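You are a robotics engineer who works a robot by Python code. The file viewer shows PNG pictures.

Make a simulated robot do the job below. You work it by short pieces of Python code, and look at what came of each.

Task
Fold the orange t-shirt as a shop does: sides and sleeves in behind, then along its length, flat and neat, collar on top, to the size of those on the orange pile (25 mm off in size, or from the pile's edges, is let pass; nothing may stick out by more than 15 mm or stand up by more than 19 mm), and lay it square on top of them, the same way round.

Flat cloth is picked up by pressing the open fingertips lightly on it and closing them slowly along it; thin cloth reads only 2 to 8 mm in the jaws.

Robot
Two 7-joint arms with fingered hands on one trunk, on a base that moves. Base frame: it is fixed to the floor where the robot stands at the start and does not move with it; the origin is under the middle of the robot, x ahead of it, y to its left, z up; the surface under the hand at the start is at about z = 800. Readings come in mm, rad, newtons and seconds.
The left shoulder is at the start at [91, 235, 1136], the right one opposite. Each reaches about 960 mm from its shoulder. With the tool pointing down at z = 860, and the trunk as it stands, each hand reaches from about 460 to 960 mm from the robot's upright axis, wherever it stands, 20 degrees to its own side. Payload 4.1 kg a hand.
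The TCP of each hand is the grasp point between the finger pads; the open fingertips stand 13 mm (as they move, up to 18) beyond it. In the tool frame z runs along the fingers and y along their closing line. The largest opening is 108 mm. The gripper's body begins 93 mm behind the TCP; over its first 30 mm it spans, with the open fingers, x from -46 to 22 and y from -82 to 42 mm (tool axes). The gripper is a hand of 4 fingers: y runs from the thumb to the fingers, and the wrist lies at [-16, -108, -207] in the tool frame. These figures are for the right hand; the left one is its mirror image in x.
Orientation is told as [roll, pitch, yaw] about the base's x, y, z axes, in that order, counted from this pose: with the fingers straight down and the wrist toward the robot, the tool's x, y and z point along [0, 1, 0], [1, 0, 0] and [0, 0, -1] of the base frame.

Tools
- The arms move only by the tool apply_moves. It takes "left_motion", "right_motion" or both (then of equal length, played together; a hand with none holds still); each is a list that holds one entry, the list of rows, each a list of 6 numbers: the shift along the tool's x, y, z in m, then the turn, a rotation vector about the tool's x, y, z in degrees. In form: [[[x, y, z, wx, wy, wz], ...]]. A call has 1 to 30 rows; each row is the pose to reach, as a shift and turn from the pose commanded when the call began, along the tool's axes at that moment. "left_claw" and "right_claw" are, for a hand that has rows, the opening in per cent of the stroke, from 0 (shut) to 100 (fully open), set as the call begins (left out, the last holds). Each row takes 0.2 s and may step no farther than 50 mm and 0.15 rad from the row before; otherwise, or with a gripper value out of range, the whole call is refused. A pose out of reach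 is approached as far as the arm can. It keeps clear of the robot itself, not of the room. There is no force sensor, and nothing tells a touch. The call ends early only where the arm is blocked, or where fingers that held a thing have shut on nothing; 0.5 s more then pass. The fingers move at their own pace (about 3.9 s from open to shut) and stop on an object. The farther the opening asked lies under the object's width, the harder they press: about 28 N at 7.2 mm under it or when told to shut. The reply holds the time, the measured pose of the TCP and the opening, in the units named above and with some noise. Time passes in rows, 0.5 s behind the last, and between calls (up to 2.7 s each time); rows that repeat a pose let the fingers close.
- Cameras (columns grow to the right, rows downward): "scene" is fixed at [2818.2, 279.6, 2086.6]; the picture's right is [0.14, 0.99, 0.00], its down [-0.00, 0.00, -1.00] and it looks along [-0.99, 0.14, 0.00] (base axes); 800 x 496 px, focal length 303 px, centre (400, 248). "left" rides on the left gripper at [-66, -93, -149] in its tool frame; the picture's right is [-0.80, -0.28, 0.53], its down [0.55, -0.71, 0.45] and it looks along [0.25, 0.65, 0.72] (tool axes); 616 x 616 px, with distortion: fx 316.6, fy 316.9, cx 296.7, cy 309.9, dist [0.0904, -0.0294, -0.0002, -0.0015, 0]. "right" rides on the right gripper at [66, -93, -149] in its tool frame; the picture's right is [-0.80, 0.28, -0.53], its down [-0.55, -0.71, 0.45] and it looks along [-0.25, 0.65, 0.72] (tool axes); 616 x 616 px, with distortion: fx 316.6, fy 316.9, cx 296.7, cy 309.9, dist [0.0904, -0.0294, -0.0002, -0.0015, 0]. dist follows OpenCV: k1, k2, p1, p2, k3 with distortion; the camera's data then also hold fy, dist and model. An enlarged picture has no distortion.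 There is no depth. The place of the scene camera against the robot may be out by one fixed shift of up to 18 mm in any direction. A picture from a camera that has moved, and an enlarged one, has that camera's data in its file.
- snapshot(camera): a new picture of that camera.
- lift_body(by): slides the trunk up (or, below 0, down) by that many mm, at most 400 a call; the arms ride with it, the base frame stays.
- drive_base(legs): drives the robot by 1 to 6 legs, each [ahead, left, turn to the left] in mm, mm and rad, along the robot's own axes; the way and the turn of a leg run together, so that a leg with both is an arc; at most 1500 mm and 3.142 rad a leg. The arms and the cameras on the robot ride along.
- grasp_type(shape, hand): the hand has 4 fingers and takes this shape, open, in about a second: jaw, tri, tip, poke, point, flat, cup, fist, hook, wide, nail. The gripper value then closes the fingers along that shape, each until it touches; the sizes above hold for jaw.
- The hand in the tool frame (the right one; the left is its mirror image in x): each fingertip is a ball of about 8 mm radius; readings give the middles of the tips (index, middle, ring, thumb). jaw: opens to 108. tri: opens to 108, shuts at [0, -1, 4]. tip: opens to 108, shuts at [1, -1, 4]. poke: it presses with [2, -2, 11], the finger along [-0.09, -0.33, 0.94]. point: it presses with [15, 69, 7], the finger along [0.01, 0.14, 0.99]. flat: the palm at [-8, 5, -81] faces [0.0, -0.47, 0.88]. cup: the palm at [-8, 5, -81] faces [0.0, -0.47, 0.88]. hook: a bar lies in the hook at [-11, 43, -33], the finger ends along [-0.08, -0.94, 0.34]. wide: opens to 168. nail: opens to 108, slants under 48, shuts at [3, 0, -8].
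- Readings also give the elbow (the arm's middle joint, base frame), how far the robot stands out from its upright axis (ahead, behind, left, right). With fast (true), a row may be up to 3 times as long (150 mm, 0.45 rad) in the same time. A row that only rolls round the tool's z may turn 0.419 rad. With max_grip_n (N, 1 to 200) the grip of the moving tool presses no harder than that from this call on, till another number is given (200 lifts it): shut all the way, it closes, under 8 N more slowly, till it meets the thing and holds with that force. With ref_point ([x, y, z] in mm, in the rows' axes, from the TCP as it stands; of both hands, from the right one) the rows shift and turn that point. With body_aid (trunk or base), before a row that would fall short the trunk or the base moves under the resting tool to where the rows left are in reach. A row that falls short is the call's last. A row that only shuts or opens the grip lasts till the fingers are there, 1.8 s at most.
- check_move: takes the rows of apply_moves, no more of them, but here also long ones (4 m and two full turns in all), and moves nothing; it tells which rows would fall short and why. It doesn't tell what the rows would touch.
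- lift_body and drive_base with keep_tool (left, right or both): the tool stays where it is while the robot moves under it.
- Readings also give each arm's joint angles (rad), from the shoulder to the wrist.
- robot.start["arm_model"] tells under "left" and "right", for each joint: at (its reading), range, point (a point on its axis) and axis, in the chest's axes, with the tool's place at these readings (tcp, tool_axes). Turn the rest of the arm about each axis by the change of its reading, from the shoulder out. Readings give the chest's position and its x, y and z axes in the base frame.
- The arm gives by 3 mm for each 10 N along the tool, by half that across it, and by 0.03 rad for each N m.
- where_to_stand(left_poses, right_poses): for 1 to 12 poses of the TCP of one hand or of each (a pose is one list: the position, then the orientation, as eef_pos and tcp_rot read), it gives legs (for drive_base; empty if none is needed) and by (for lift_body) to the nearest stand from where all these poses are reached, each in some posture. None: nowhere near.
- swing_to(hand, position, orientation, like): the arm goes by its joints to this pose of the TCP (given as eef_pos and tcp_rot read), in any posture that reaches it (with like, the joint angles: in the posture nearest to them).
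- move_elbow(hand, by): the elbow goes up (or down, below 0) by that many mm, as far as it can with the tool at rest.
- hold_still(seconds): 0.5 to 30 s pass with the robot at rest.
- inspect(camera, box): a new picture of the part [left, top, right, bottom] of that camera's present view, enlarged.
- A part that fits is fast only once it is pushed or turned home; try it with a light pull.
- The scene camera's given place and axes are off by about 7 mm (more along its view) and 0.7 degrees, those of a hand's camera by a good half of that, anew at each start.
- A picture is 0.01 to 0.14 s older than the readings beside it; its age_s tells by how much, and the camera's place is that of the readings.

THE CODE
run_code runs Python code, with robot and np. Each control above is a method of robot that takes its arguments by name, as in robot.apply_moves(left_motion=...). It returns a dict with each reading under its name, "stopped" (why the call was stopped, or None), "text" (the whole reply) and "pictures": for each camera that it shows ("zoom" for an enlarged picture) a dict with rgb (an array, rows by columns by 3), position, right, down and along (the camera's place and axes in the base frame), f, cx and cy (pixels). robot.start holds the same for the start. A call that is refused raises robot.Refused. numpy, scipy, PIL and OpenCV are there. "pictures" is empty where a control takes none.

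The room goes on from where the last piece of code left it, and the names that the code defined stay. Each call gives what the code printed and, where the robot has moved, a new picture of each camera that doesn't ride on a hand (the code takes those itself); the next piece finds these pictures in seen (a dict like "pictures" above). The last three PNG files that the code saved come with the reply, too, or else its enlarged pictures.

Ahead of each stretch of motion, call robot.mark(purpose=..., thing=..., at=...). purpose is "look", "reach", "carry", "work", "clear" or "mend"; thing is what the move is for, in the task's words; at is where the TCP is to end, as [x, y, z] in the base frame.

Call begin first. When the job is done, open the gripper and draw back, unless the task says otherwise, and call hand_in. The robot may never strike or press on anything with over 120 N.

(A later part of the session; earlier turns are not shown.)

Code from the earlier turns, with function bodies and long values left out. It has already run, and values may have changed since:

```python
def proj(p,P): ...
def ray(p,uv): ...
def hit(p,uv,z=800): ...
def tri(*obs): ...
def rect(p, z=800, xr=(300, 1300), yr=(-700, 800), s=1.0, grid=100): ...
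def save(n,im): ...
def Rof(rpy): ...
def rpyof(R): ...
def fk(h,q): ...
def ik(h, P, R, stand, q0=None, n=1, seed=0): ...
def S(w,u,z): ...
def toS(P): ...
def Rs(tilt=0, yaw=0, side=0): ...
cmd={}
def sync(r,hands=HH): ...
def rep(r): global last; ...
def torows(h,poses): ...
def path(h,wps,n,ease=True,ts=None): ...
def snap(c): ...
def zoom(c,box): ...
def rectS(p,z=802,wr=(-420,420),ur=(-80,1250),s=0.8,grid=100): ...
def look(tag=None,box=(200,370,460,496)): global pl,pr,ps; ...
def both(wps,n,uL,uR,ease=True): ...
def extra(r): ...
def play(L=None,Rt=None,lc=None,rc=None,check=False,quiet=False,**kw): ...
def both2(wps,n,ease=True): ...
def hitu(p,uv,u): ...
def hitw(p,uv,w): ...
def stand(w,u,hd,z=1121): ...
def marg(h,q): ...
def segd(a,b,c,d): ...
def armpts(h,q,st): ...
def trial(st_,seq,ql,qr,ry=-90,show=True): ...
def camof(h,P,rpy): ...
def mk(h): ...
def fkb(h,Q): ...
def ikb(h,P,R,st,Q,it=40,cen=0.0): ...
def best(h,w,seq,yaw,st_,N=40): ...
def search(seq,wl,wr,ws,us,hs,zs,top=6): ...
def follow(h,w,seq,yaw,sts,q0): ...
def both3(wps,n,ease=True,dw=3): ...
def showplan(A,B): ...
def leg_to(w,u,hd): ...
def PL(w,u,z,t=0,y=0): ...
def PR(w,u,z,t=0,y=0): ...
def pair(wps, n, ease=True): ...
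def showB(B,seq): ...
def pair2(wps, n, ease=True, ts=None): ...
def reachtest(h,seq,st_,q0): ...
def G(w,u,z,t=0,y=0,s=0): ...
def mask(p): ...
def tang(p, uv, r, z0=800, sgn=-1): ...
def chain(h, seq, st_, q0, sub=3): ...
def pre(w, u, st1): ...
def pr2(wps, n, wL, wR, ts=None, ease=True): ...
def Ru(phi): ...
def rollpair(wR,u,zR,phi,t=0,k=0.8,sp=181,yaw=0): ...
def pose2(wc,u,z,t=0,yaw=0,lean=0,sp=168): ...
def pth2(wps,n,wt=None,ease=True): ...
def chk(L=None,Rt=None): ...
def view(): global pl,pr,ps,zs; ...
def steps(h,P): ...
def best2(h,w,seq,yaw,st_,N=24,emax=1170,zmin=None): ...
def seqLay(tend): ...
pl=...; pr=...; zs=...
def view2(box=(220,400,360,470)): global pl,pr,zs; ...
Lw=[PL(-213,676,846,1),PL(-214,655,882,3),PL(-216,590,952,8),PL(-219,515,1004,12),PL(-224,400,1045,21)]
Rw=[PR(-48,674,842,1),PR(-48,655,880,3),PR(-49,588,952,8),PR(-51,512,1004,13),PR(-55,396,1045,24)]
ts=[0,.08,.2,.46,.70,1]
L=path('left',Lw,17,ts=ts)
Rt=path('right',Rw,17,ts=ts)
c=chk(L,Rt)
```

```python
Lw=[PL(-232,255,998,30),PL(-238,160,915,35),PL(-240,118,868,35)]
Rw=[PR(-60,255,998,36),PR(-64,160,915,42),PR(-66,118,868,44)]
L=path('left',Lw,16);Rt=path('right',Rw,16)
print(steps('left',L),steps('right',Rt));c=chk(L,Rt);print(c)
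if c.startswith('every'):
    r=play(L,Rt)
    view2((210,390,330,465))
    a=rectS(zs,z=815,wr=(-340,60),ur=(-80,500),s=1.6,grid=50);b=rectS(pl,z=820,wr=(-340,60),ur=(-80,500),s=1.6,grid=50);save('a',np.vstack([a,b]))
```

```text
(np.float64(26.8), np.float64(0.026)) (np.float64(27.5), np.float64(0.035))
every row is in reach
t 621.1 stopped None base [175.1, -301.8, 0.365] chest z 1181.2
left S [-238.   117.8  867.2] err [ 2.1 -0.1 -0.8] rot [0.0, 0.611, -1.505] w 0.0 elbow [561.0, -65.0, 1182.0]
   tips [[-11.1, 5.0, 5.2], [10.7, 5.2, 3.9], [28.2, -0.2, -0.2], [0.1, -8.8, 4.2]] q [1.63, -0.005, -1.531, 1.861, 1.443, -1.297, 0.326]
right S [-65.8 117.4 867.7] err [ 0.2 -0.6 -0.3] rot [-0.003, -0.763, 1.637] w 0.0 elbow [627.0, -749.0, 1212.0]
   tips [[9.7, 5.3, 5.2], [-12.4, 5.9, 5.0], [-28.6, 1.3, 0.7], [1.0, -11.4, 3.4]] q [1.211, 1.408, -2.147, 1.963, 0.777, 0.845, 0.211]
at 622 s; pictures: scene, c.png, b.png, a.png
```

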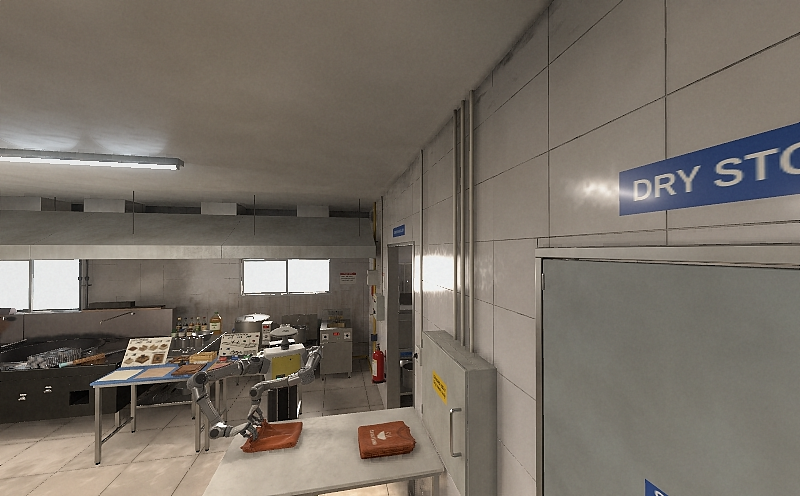

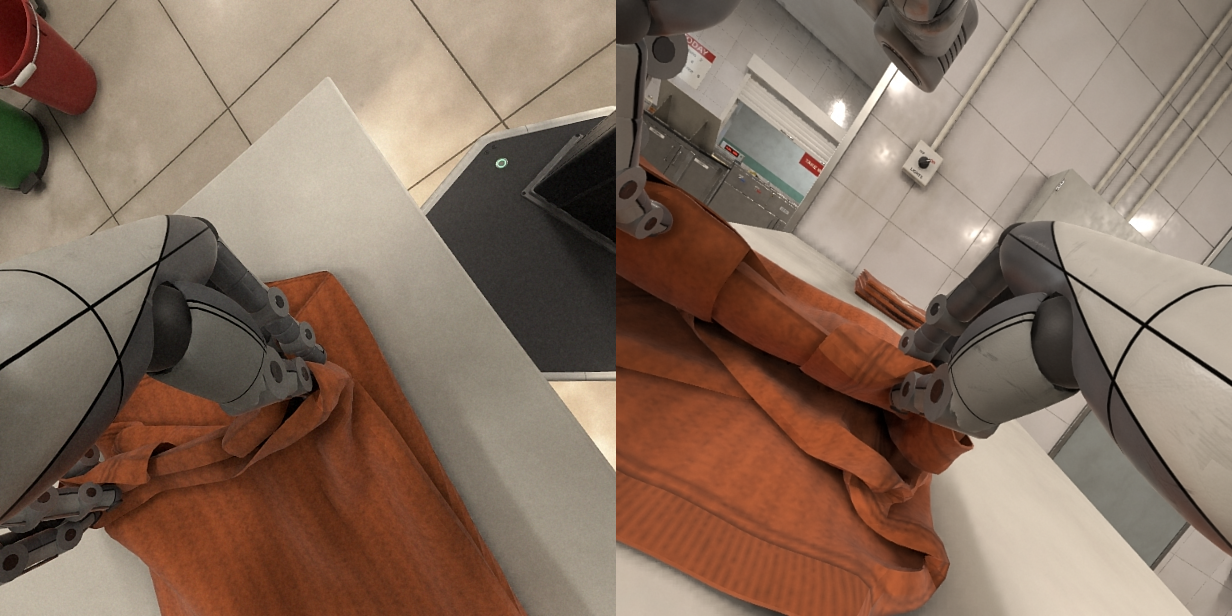

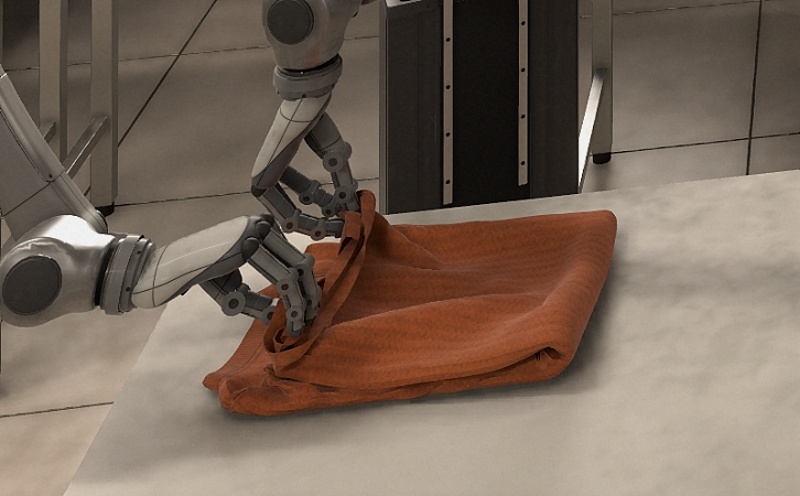

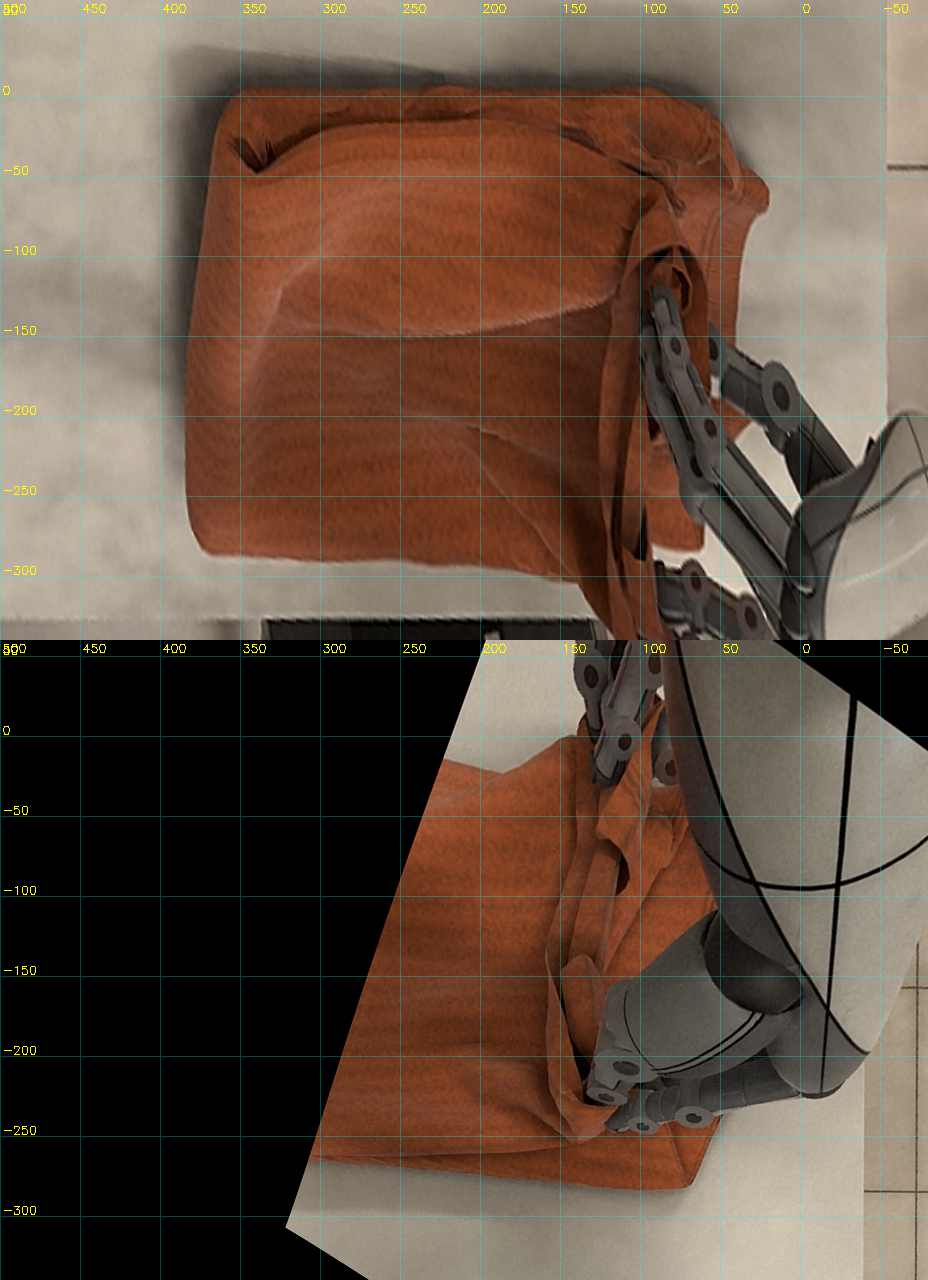

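```python
Lw=[PL(-246,90,846,35)];Rw=[PR(-66,99,848,45)]
L=path('left',Lw,5);Rt=path('right',Rw,5)
c=chk(L,Rt);print(c)
r=play(L,Rt,quiet=True)
robot.mark(purpose='clear',thing='hem of the orange t-shirt',at=[float(x) for x in S(-246,20,890)])
Lw=[PL(-246,86,846,35),PL(-246,62,847,35),PL(-245,30,852,35),PL(-242,15,895,30)]
Rw=[PR(-66,95,848,45),PR(-66,70,849,45),PR(-66,34,854,45),PR(-66,18,897,38)]
ts=[0,.25,.5,.72,1]
L=path('left',Lw,14,ease=False,ts=ts);Rt=path('right',Rw,14,ease=False,ts=ts)
print(steps('left',L),steps('right',Rt));c=chk(L,Rt);print(c)
if c.startswith('every'):
    r=play(L,Rt,lc=22,rc=22)
    view2((210,390,330,465))
    a=rectS(zs,z=815,wr=(-340,60),ur=(-80,500),s=1.6,grid=50);b=rectS(pl,z=820,wr=(-340,60),ur=(-80,500),s=1.6,grid=50);save('a',np.vstack([a,b]))
```

```text
every row is in reach
(np.float64(15.5), np.float64(0.022)) (np.float64(15.5), np.float64(0.031))
left hand would fall short: row 8, 9, 10, 11, 12, 13, 14 (row 8: the arm would meet the robot's body; short by 9.0 mm and 0.0 rad; no clear posture reaches the last pose from here; it does with the base -71.0 mm ahead and -71.0 to the left; it does with the to
at 627 s; pictures: scene
```

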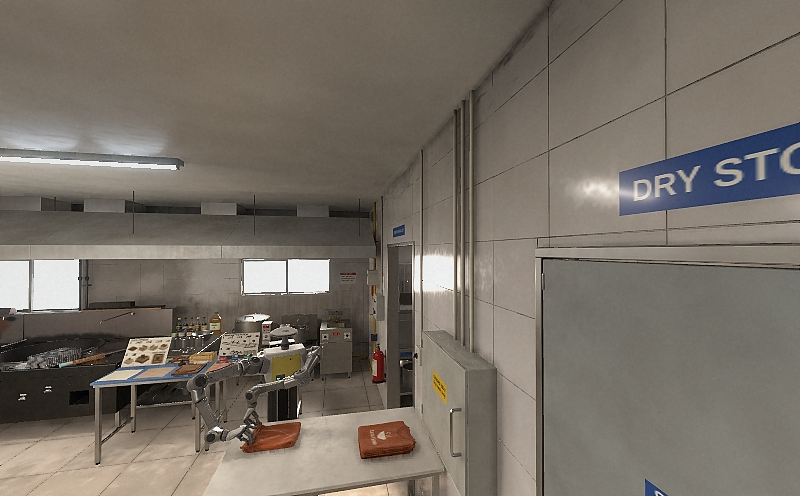

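```python
for tl in [(35,32,24,15),(34,28,18,8),(33,25,12,0)]:
    Lw=[PL(-246,86,846,tl[0]),PL(-246,62,847,tl[1]),PL(-245,32,852,tl[2]),PL(-242,22,895,tl[3])]
    L=path('left',Lw,14,ease=False,ts=ts)
    print(tl,steps('left',L),chk(L,Rt))
```

```text
(35, 32, 24, 15) (np.float64(15.5), np.float64(0.045)) every row is in reach
(34, 28, 18, 8) (np.float64(15.5), np.float64(0.057)) every row is in reach
(33, 25, 12, 0) (np.float64(15.5), np.float64(0.074)) every row is in reach
at 627 s; pictures: scene
```

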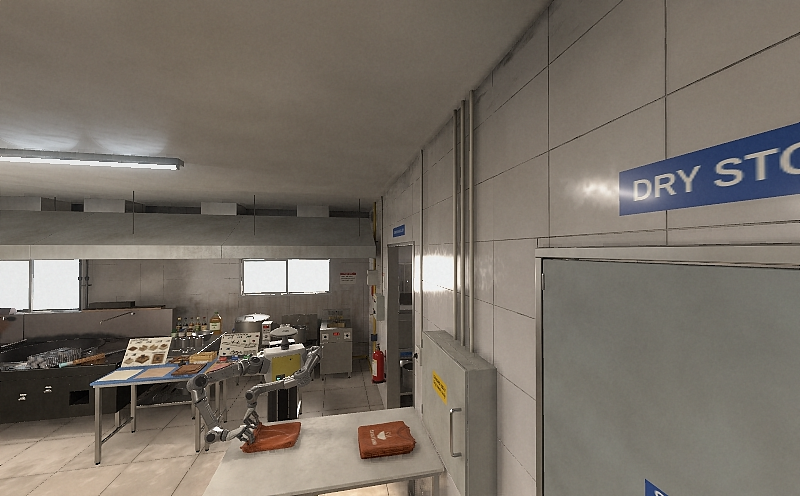

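```python
tl=(35,32,22,12)
Lw=[PL(-246,86,846,tl[0]),PL(-246,62,847,tl[1]),PL(-245,30,850,tl[2]),PL(-242,22,895,tl[3])]
Rw=[PR(-66,95,848,45),PR(-66,70,849,45),PR(-66,32,852,40),PR(-66,22,897,25)]
L=path('left',Lw,14,ease=False,ts=ts);Rt=path('right',Rw,14,ease=False,ts=ts)
print(steps('left',L),steps('right',Rt));c=chk(L,Rt);print(c)
def view3(box=(210,390,330,465),ur=(-160,500)):
    global pl,pr,zs
    pl=snap('left');pr=snap('right');save('c',np.hstack([pl['rgb'],pr['rgb']]))
    zs=zoom('scene',list(box));save('b',zs['rgb'])
    a=rectS(zs,z=815,wr=(-340,60),ur=ur,s=1.3,grid=50);b=rectS(pl,z=820,wr=(-340,60),ur=ur,s=1.3,grid=50);d=rectS(pr,z=820,wr=(-340,60),ur=ur,s=1.3,grid=50);save('a',np.vstack([a,b,d]))
if c.startswith('every'):
    r=play(L,Rt,lc=22,rc=22)
    view3()
```

```text
(np.float64(16.6), np.float64(0.057)) (np.float64(16.6), np.float64(0.067))
every row is in reach
t 631.5 stopped None base [175.1, -301.8, 0.365] chest z 1181.7
left S [-240.6   22.   893.9] err [ 1.4  0.1 -1.1] rot [-0.002, 0.213, -1.508] w 25.8 elbow [562.0, -71.0, 1212.0]
   tips [[-7.9, 20.2, 4.3], [9.9, 19.6, 4.3], [28.2, 18.9, -0.4], [1.4, -19.5, 3.2]] q [1.71, 0.005, -1.555, 1.868, 1.339, -0.853, 0.414]
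right S [-66.8  22.6 897.7] err [-0.8  0.5  0.7] rot [-0.003, -0.44, 1.632] w 25.5 elbow [561.0, -800.0, 1265.0]
   tips [[8.6, 19.2, 4.3], [-8.9, 19.4, 3.6], [-29.0, 19.9, 0.4], [-1.2, -20.7, 2.9]] q [1.312, 1.665, -2.14, 1.963, 0.258, 0.684, 0.707]
at 632 s; pictures: scene, c.png, b.png, a.png
```

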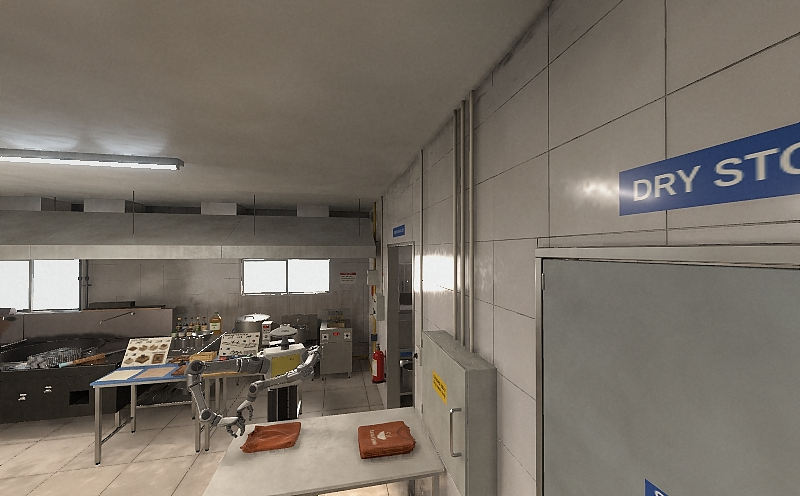

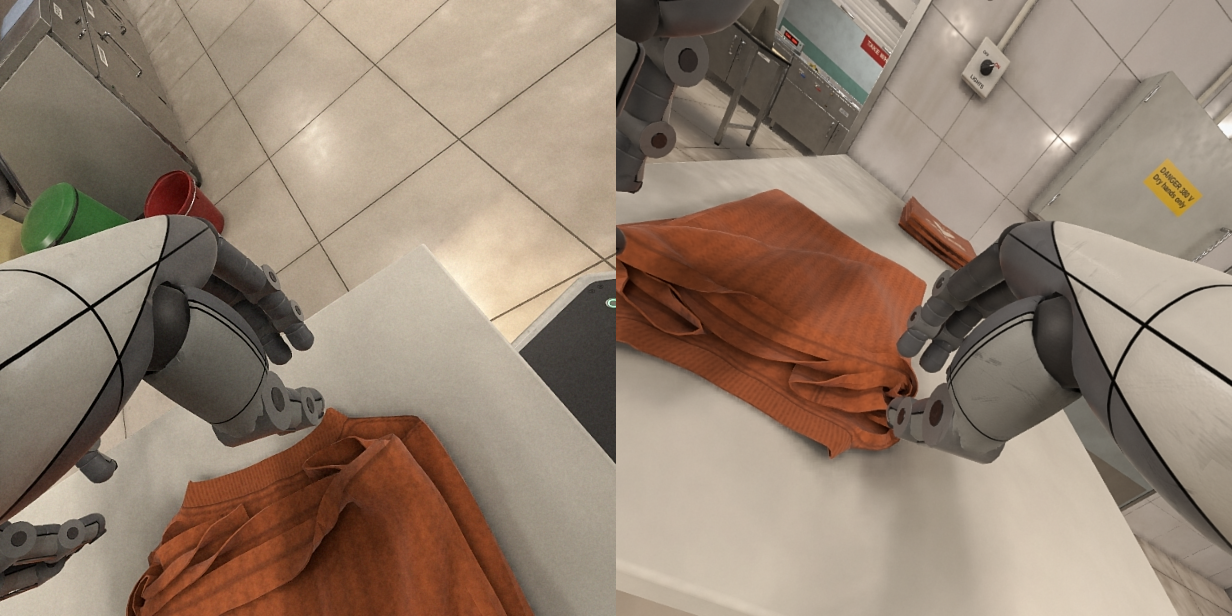

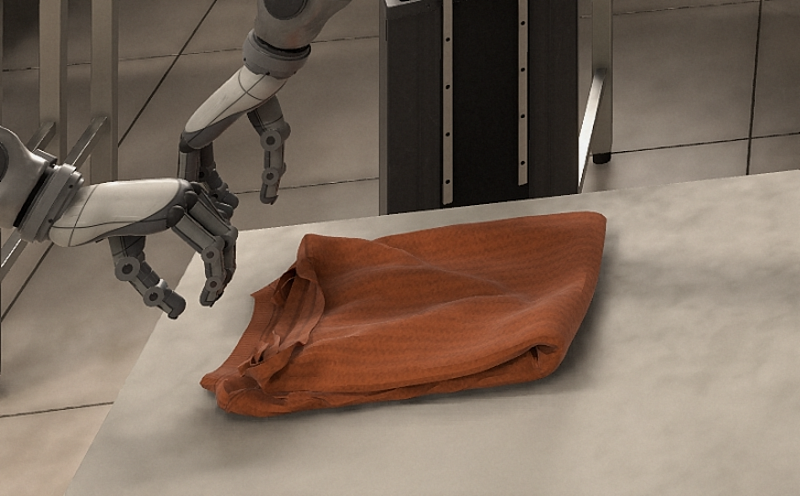

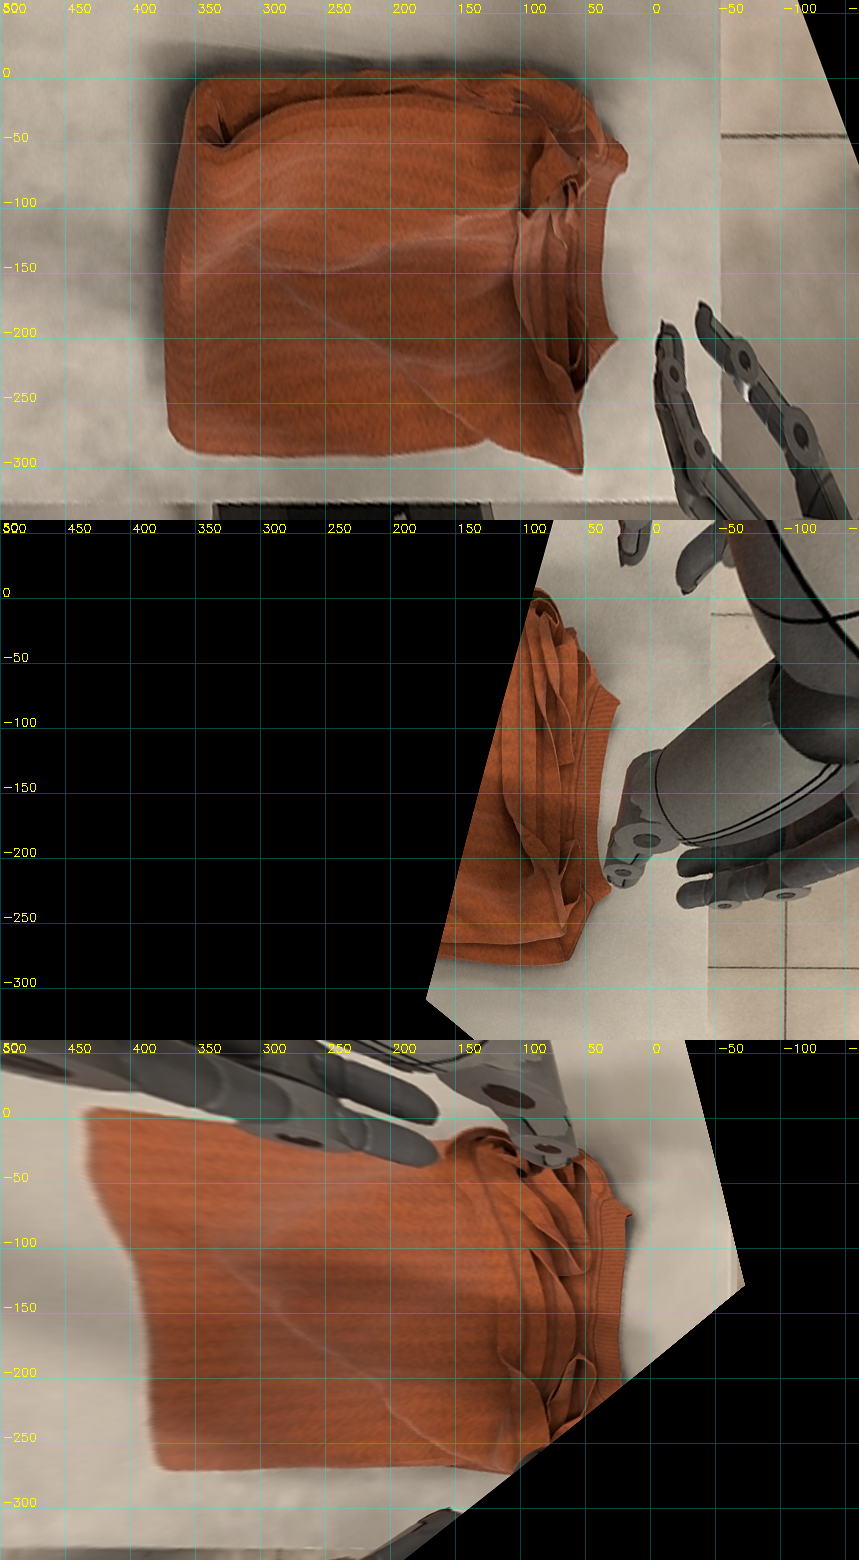

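```python
z1=zoom('left',[110,390,440,616]);save('a',z1['rgb'])
z2=zoom('right',[0,190,330,480]);save('b',z2['rgb'])
z3=zoom('scene',[236,415,306,456]);save('c',z3['rgb'])
```

```text
at 632 s; pictures: a.png, b.png, c.png
```

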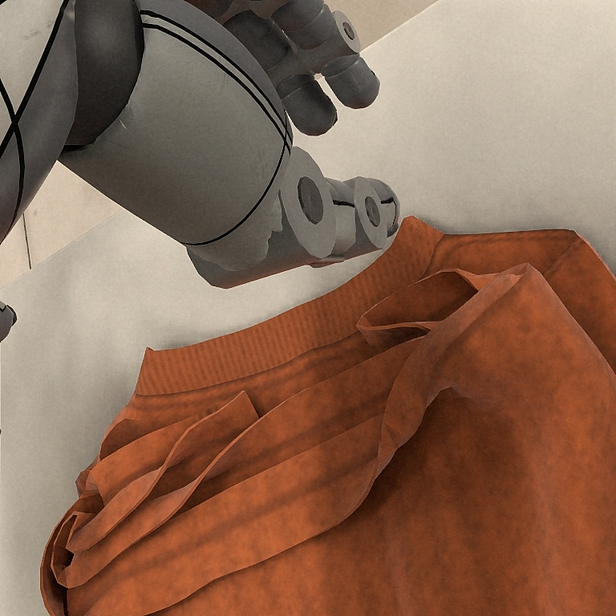

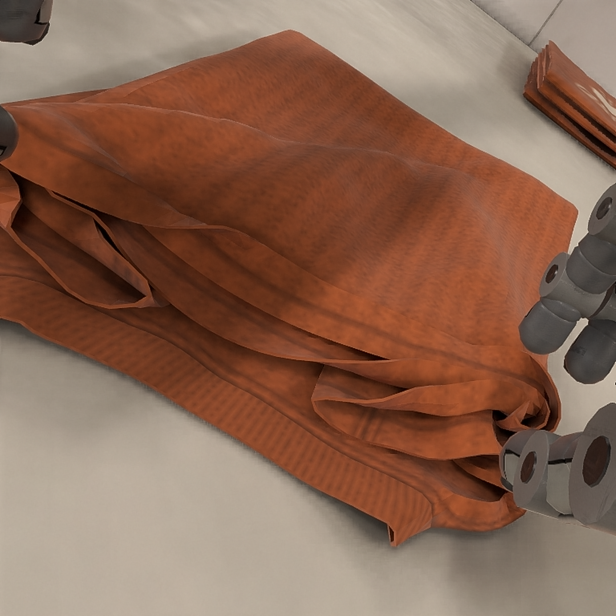

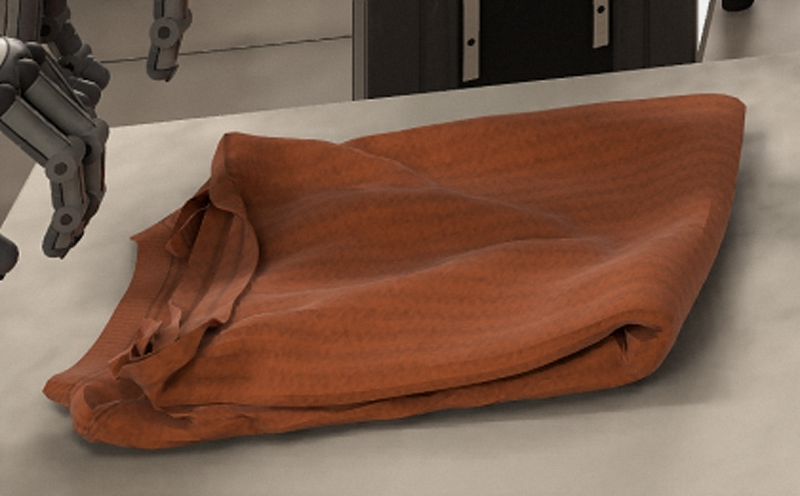

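```python
robot.mark(purpose='work',thing='orange t-shirt: stroke the hem flat',at=[float(x) for x in S(-135,50,826)])
Lw=[PL(-245,130,900,6),PL(-245,225,895,0),PL(-245,240,890,0),PL(-245,240,890,0),PL(-245,240,890,0),PL(-245,240,890,0)]
Rw=[PR(-72,95,895,15),PR(-125,145,862,6),PR(-135,138,829,5),PR(-135,95,827,5),PR(-135,52,826,5),PR(-110,45,885,5)]
ts=[0,.17,.34,.48,.64,.80,1]
L=path('left',Lw,24,ease=False,ts=ts);Rt=path('right',Rw,24,ease=False,ts=ts)
print(steps('left',L),steps('right',Rt));c=chk(L,Rt);print(c)
if c.startswith('every'):
    r=play(L,Rt,rc=8)
    view3()
```

```text
(np.float64(28.4), np.float64(0.026)) (np.float64(23.9), np.float64(0.043))
every row is in reach
t 636.8 stopped None base [175.1, -301.8, 0.365] chest z 1180.7
left S [-243.8  240.4  889.5] err [ 1.1  0.5 -0.5] rot [0.003, 0.0, -1.508] w 25.8 elbow [481.0, 182.0, 1195.0]
   tips [[-7.9, 20.2, 4.3], [9.9, 19.6, 4.3], [28.2, 18.9, -0.4], [1.4, -19.5, 3.2]] q [1.475, 0.663, -1.662, 2.344, 1.141, -0.637, 0.23]
right S [-110.7   45.9  885. ] err [-0.8  0.8  0. ] rot [0.0, -0.087, 1.63] w 10.2 elbow [573.0, -782.0, 1294.0]
   tips [[8.7, 11.7, 3.5], [-9.8, 12.0, 4.0], [-27.9, 11.6, -0.7], [-1.0, -13.6, 3.0]] q [1.616, 1.632, -2.368, 2.114, -0.318, 0.349, 1.316]
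at 637 s; pictures: scene, c.png, b.png, a.png
```

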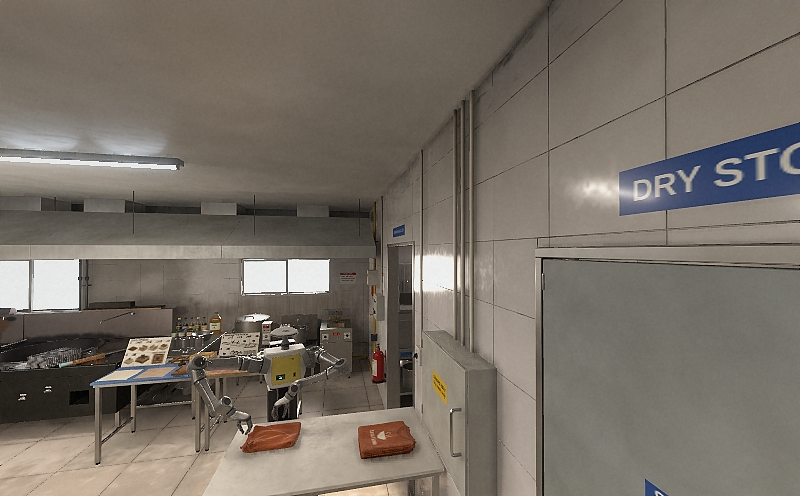

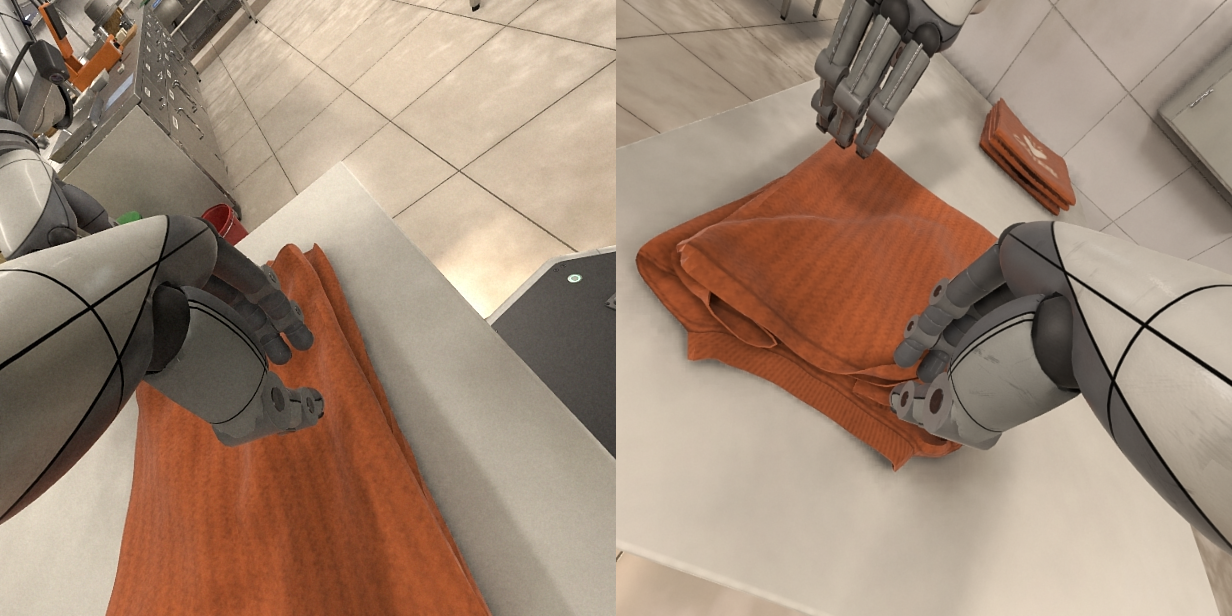

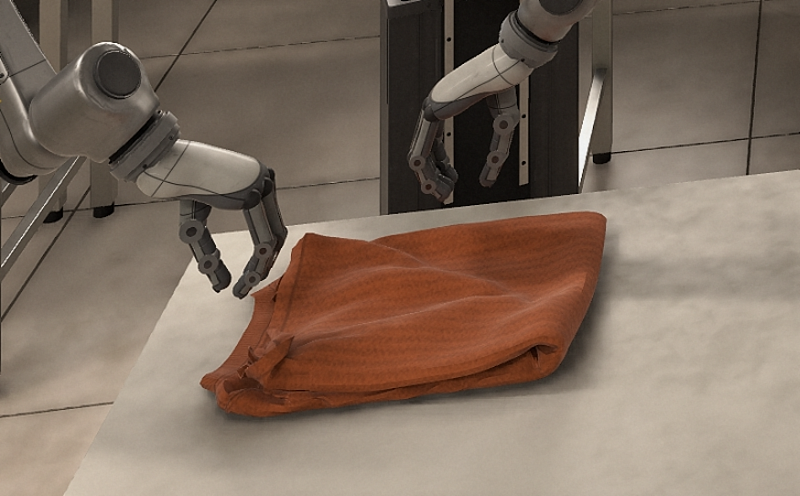

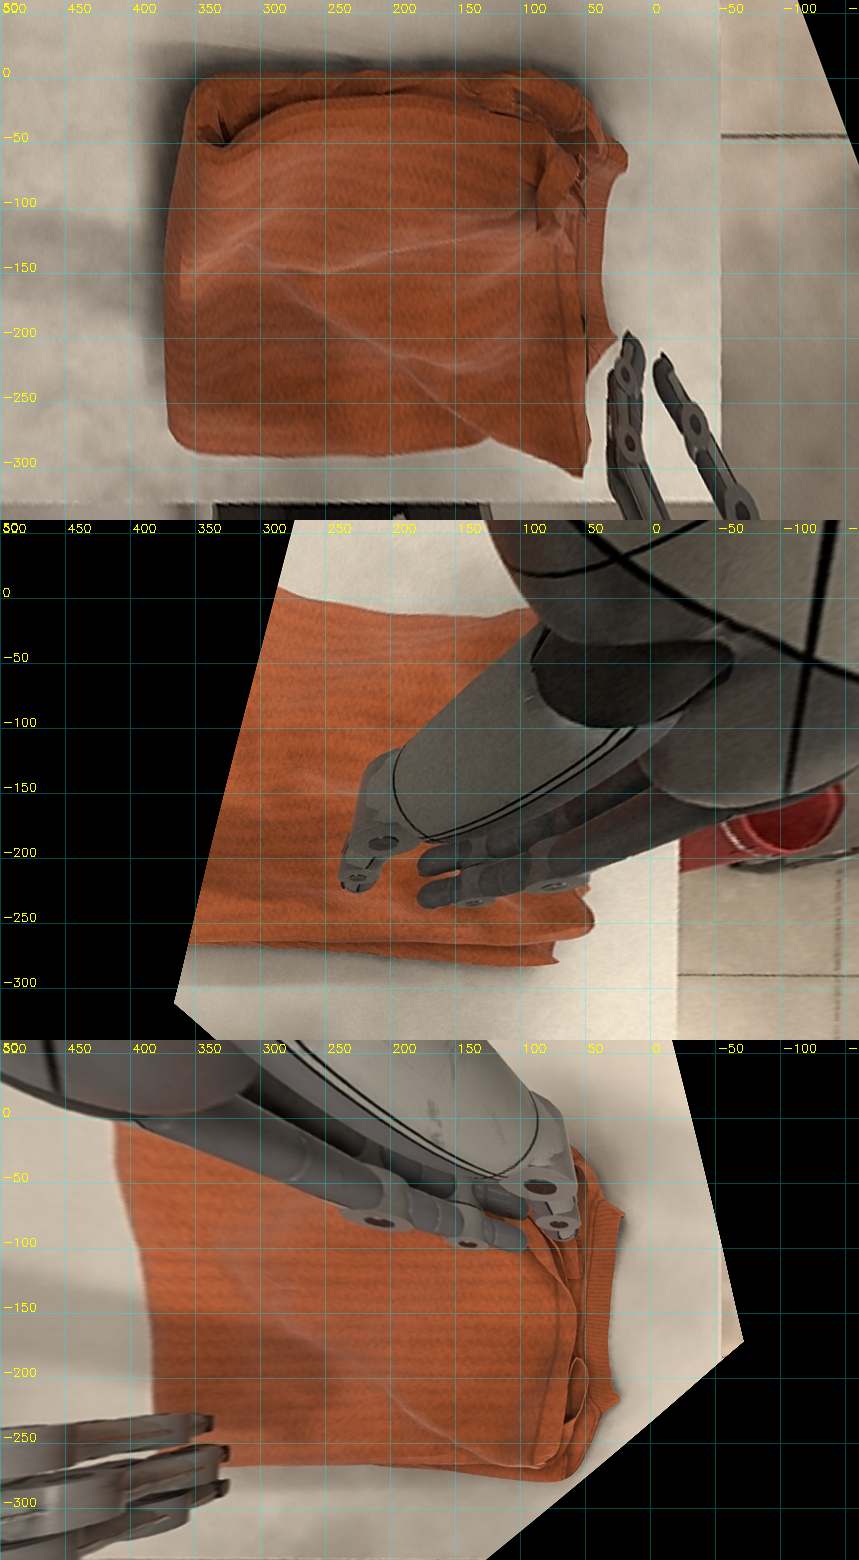

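```python
robot.mark(purpose='work',thing='orange t-shirt: stroke the far hem corner flat',at=[float(x) for x in S(-58,45,833)])
Rw=[PR(-70,115,880,5),PR(-58,132,838,5),PR(-58,90,834,5),PR(-58,48,832,5),PR(-56,48,880,4),PR(-52,150,900,0)]
ts=[0,.16,.30,.47,.63,.77,1]
Rt=path('right',Rw,22,ease=False,ts=ts)
print(steps('right',Rt));c=chk(None,Rt);print(c)
if c.startswith('every'):
    r=play(None,Rt)
    view3()
    z3=zoom('scene',[236,415,306,456]);save('b',z3['rgb'])
```

```text
(np.float64(31.4), np.float64(0.014))
every row is in reach
t 642.5 stopped None base [175.1, -301.8, 0.365] chest z 1180.9
left S [-243.7  240.3  889.7] err [ 1.3  0.4 -0.3] rot [0.003, 0.0, -1.508] w 25.8 elbow [481.0, 181.0, 1195.0]
   tips [[-7.9, 20.2, 4.3], [9.9, 19.6, 4.3], [28.2, 18.9, -0.4], [1.4, -19.5, 3.2]] q [1.475, 0.661, -1.662, 2.346, 1.14, -0.639, 0.232]
right S [-51.9 150.6 900. ] err [ 0.   0.6 -0. ] rot [0.002, -0.004, 1.628] w 10.2 elbow [656.0, -687.0, 1303.0]
   tips [[8.7, 11.7, 3.5], [-9.8, 12.0, 4.0], [-27.9, 11.6, -0.7], [-1.0, -13.6, 3.0]] q [1.691, 1.312, -2.248, 1.939, -0.494, 0.333, 1.787]
at 642 s; pictures: scene, c.png, a.png, b.png
```

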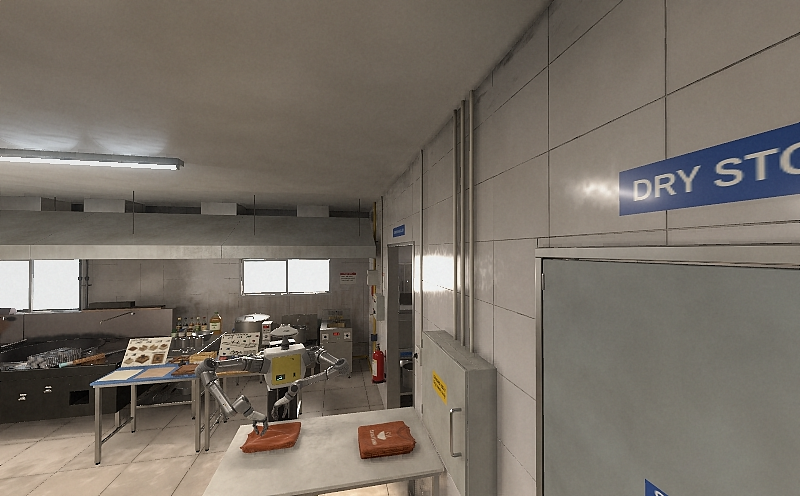

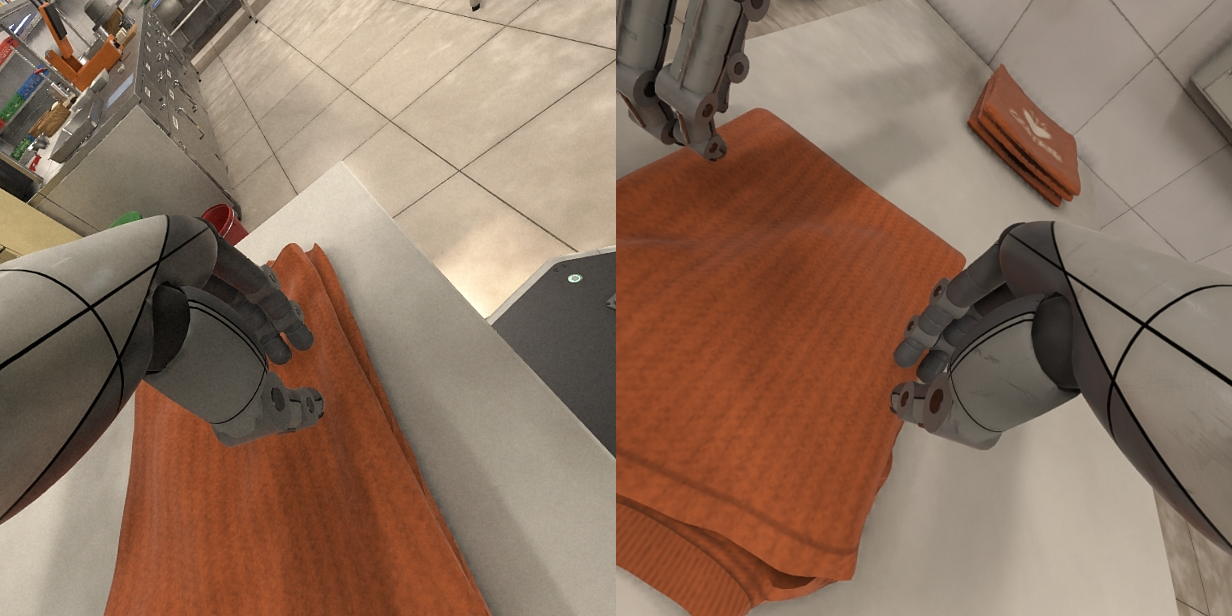

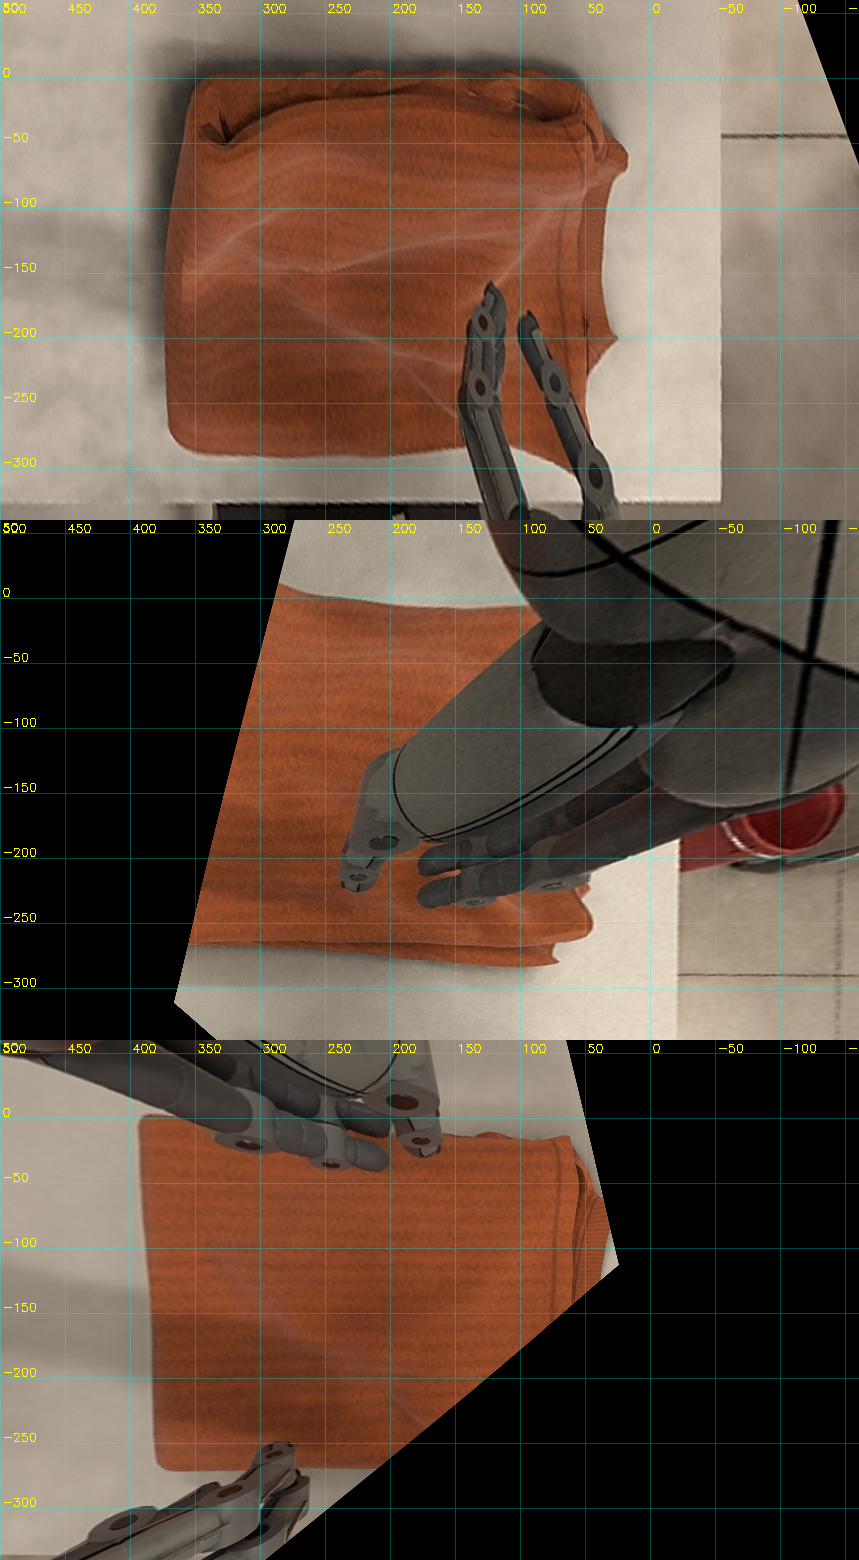

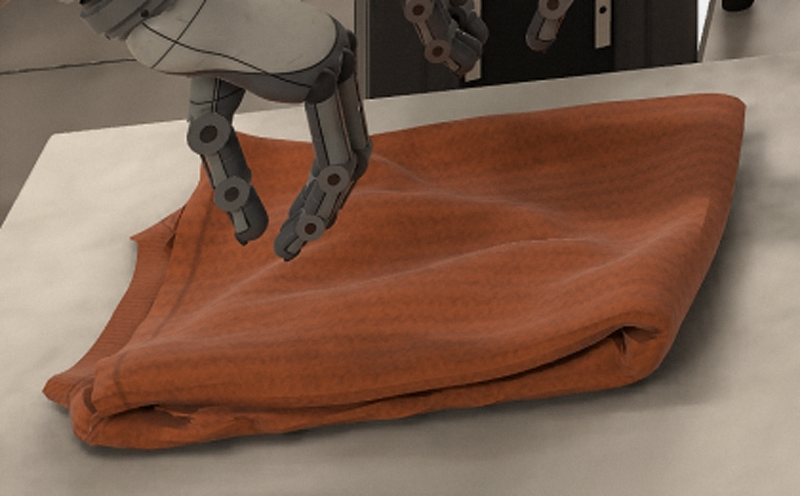

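```python
robot.mark(purpose='work',thing='folded orange t-shirt: press the fold',at=[float(x) for x in S(-42,292,822)])
Lw=[PL(-230,292,880,0),PL(-228,300,850,0),PL(-228,300,822,0)]
Rw=[PR(-44,280,885,0),PR(-42,292,855,0),PR(-42,292,822,0)]
ts=[0,.5,.72,1]
L=path('left',Lw,14,ts=ts);Rt=path('right',Rw,14,ts=ts)
print(steps('left',L),steps('right',Rt));c=chk(L,Rt);print(c)
if c.startswith('every'):
    r=play(L,Rt,lc=72,rc=72)
    view3()
    L=path('left',[PL(-226,137,822,0)],12);Rt=path('right',[PR(-40,137,822,0)],12);print(chk(L,Rt))
```

```text
(np.float64(15.0), np.float64(0.0)) (np.float64(22.7), np.float64(0.0))
every row is in reach
t 645.7 stopped None base [175.1, -301.8, 0.365] chest z 1181.3
left S [-227.4  300.3  822.4] err [0.5 0.3 0.4] rot [0.002, -0.002, -1.508] w 58.8 elbow [451.0, 214.0, 1168.0]
   tips [[-6.8, 36.9, 5.5], [10.0, 38.0, 2.9], [27.8, 34.7, 0.1], [3.1, -35.2, 3.5]] q [1.379, 0.745, -1.77, 2.258, 1.162, -0.532, 0.002]
right S [-41.4 293.3 824.3] err [0.5 1.3 2.3] rot [0.0, -0.007, 1.628] w 77.2 elbow [719.0, -550.0, 1244.0]
   tips [[7.8, 46.1, 4.6], [-10.1, 46.0, 3.8], [-28.4, 46.9, 0.1], [-4.5, -45.5, 3.1]] q [1.576, 0.895, -2.175, 1.731, -0.394, 0.148, 1.864]
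every row is in reach
at 648 s; pictures: scene, c.png, b.png, a.png
```

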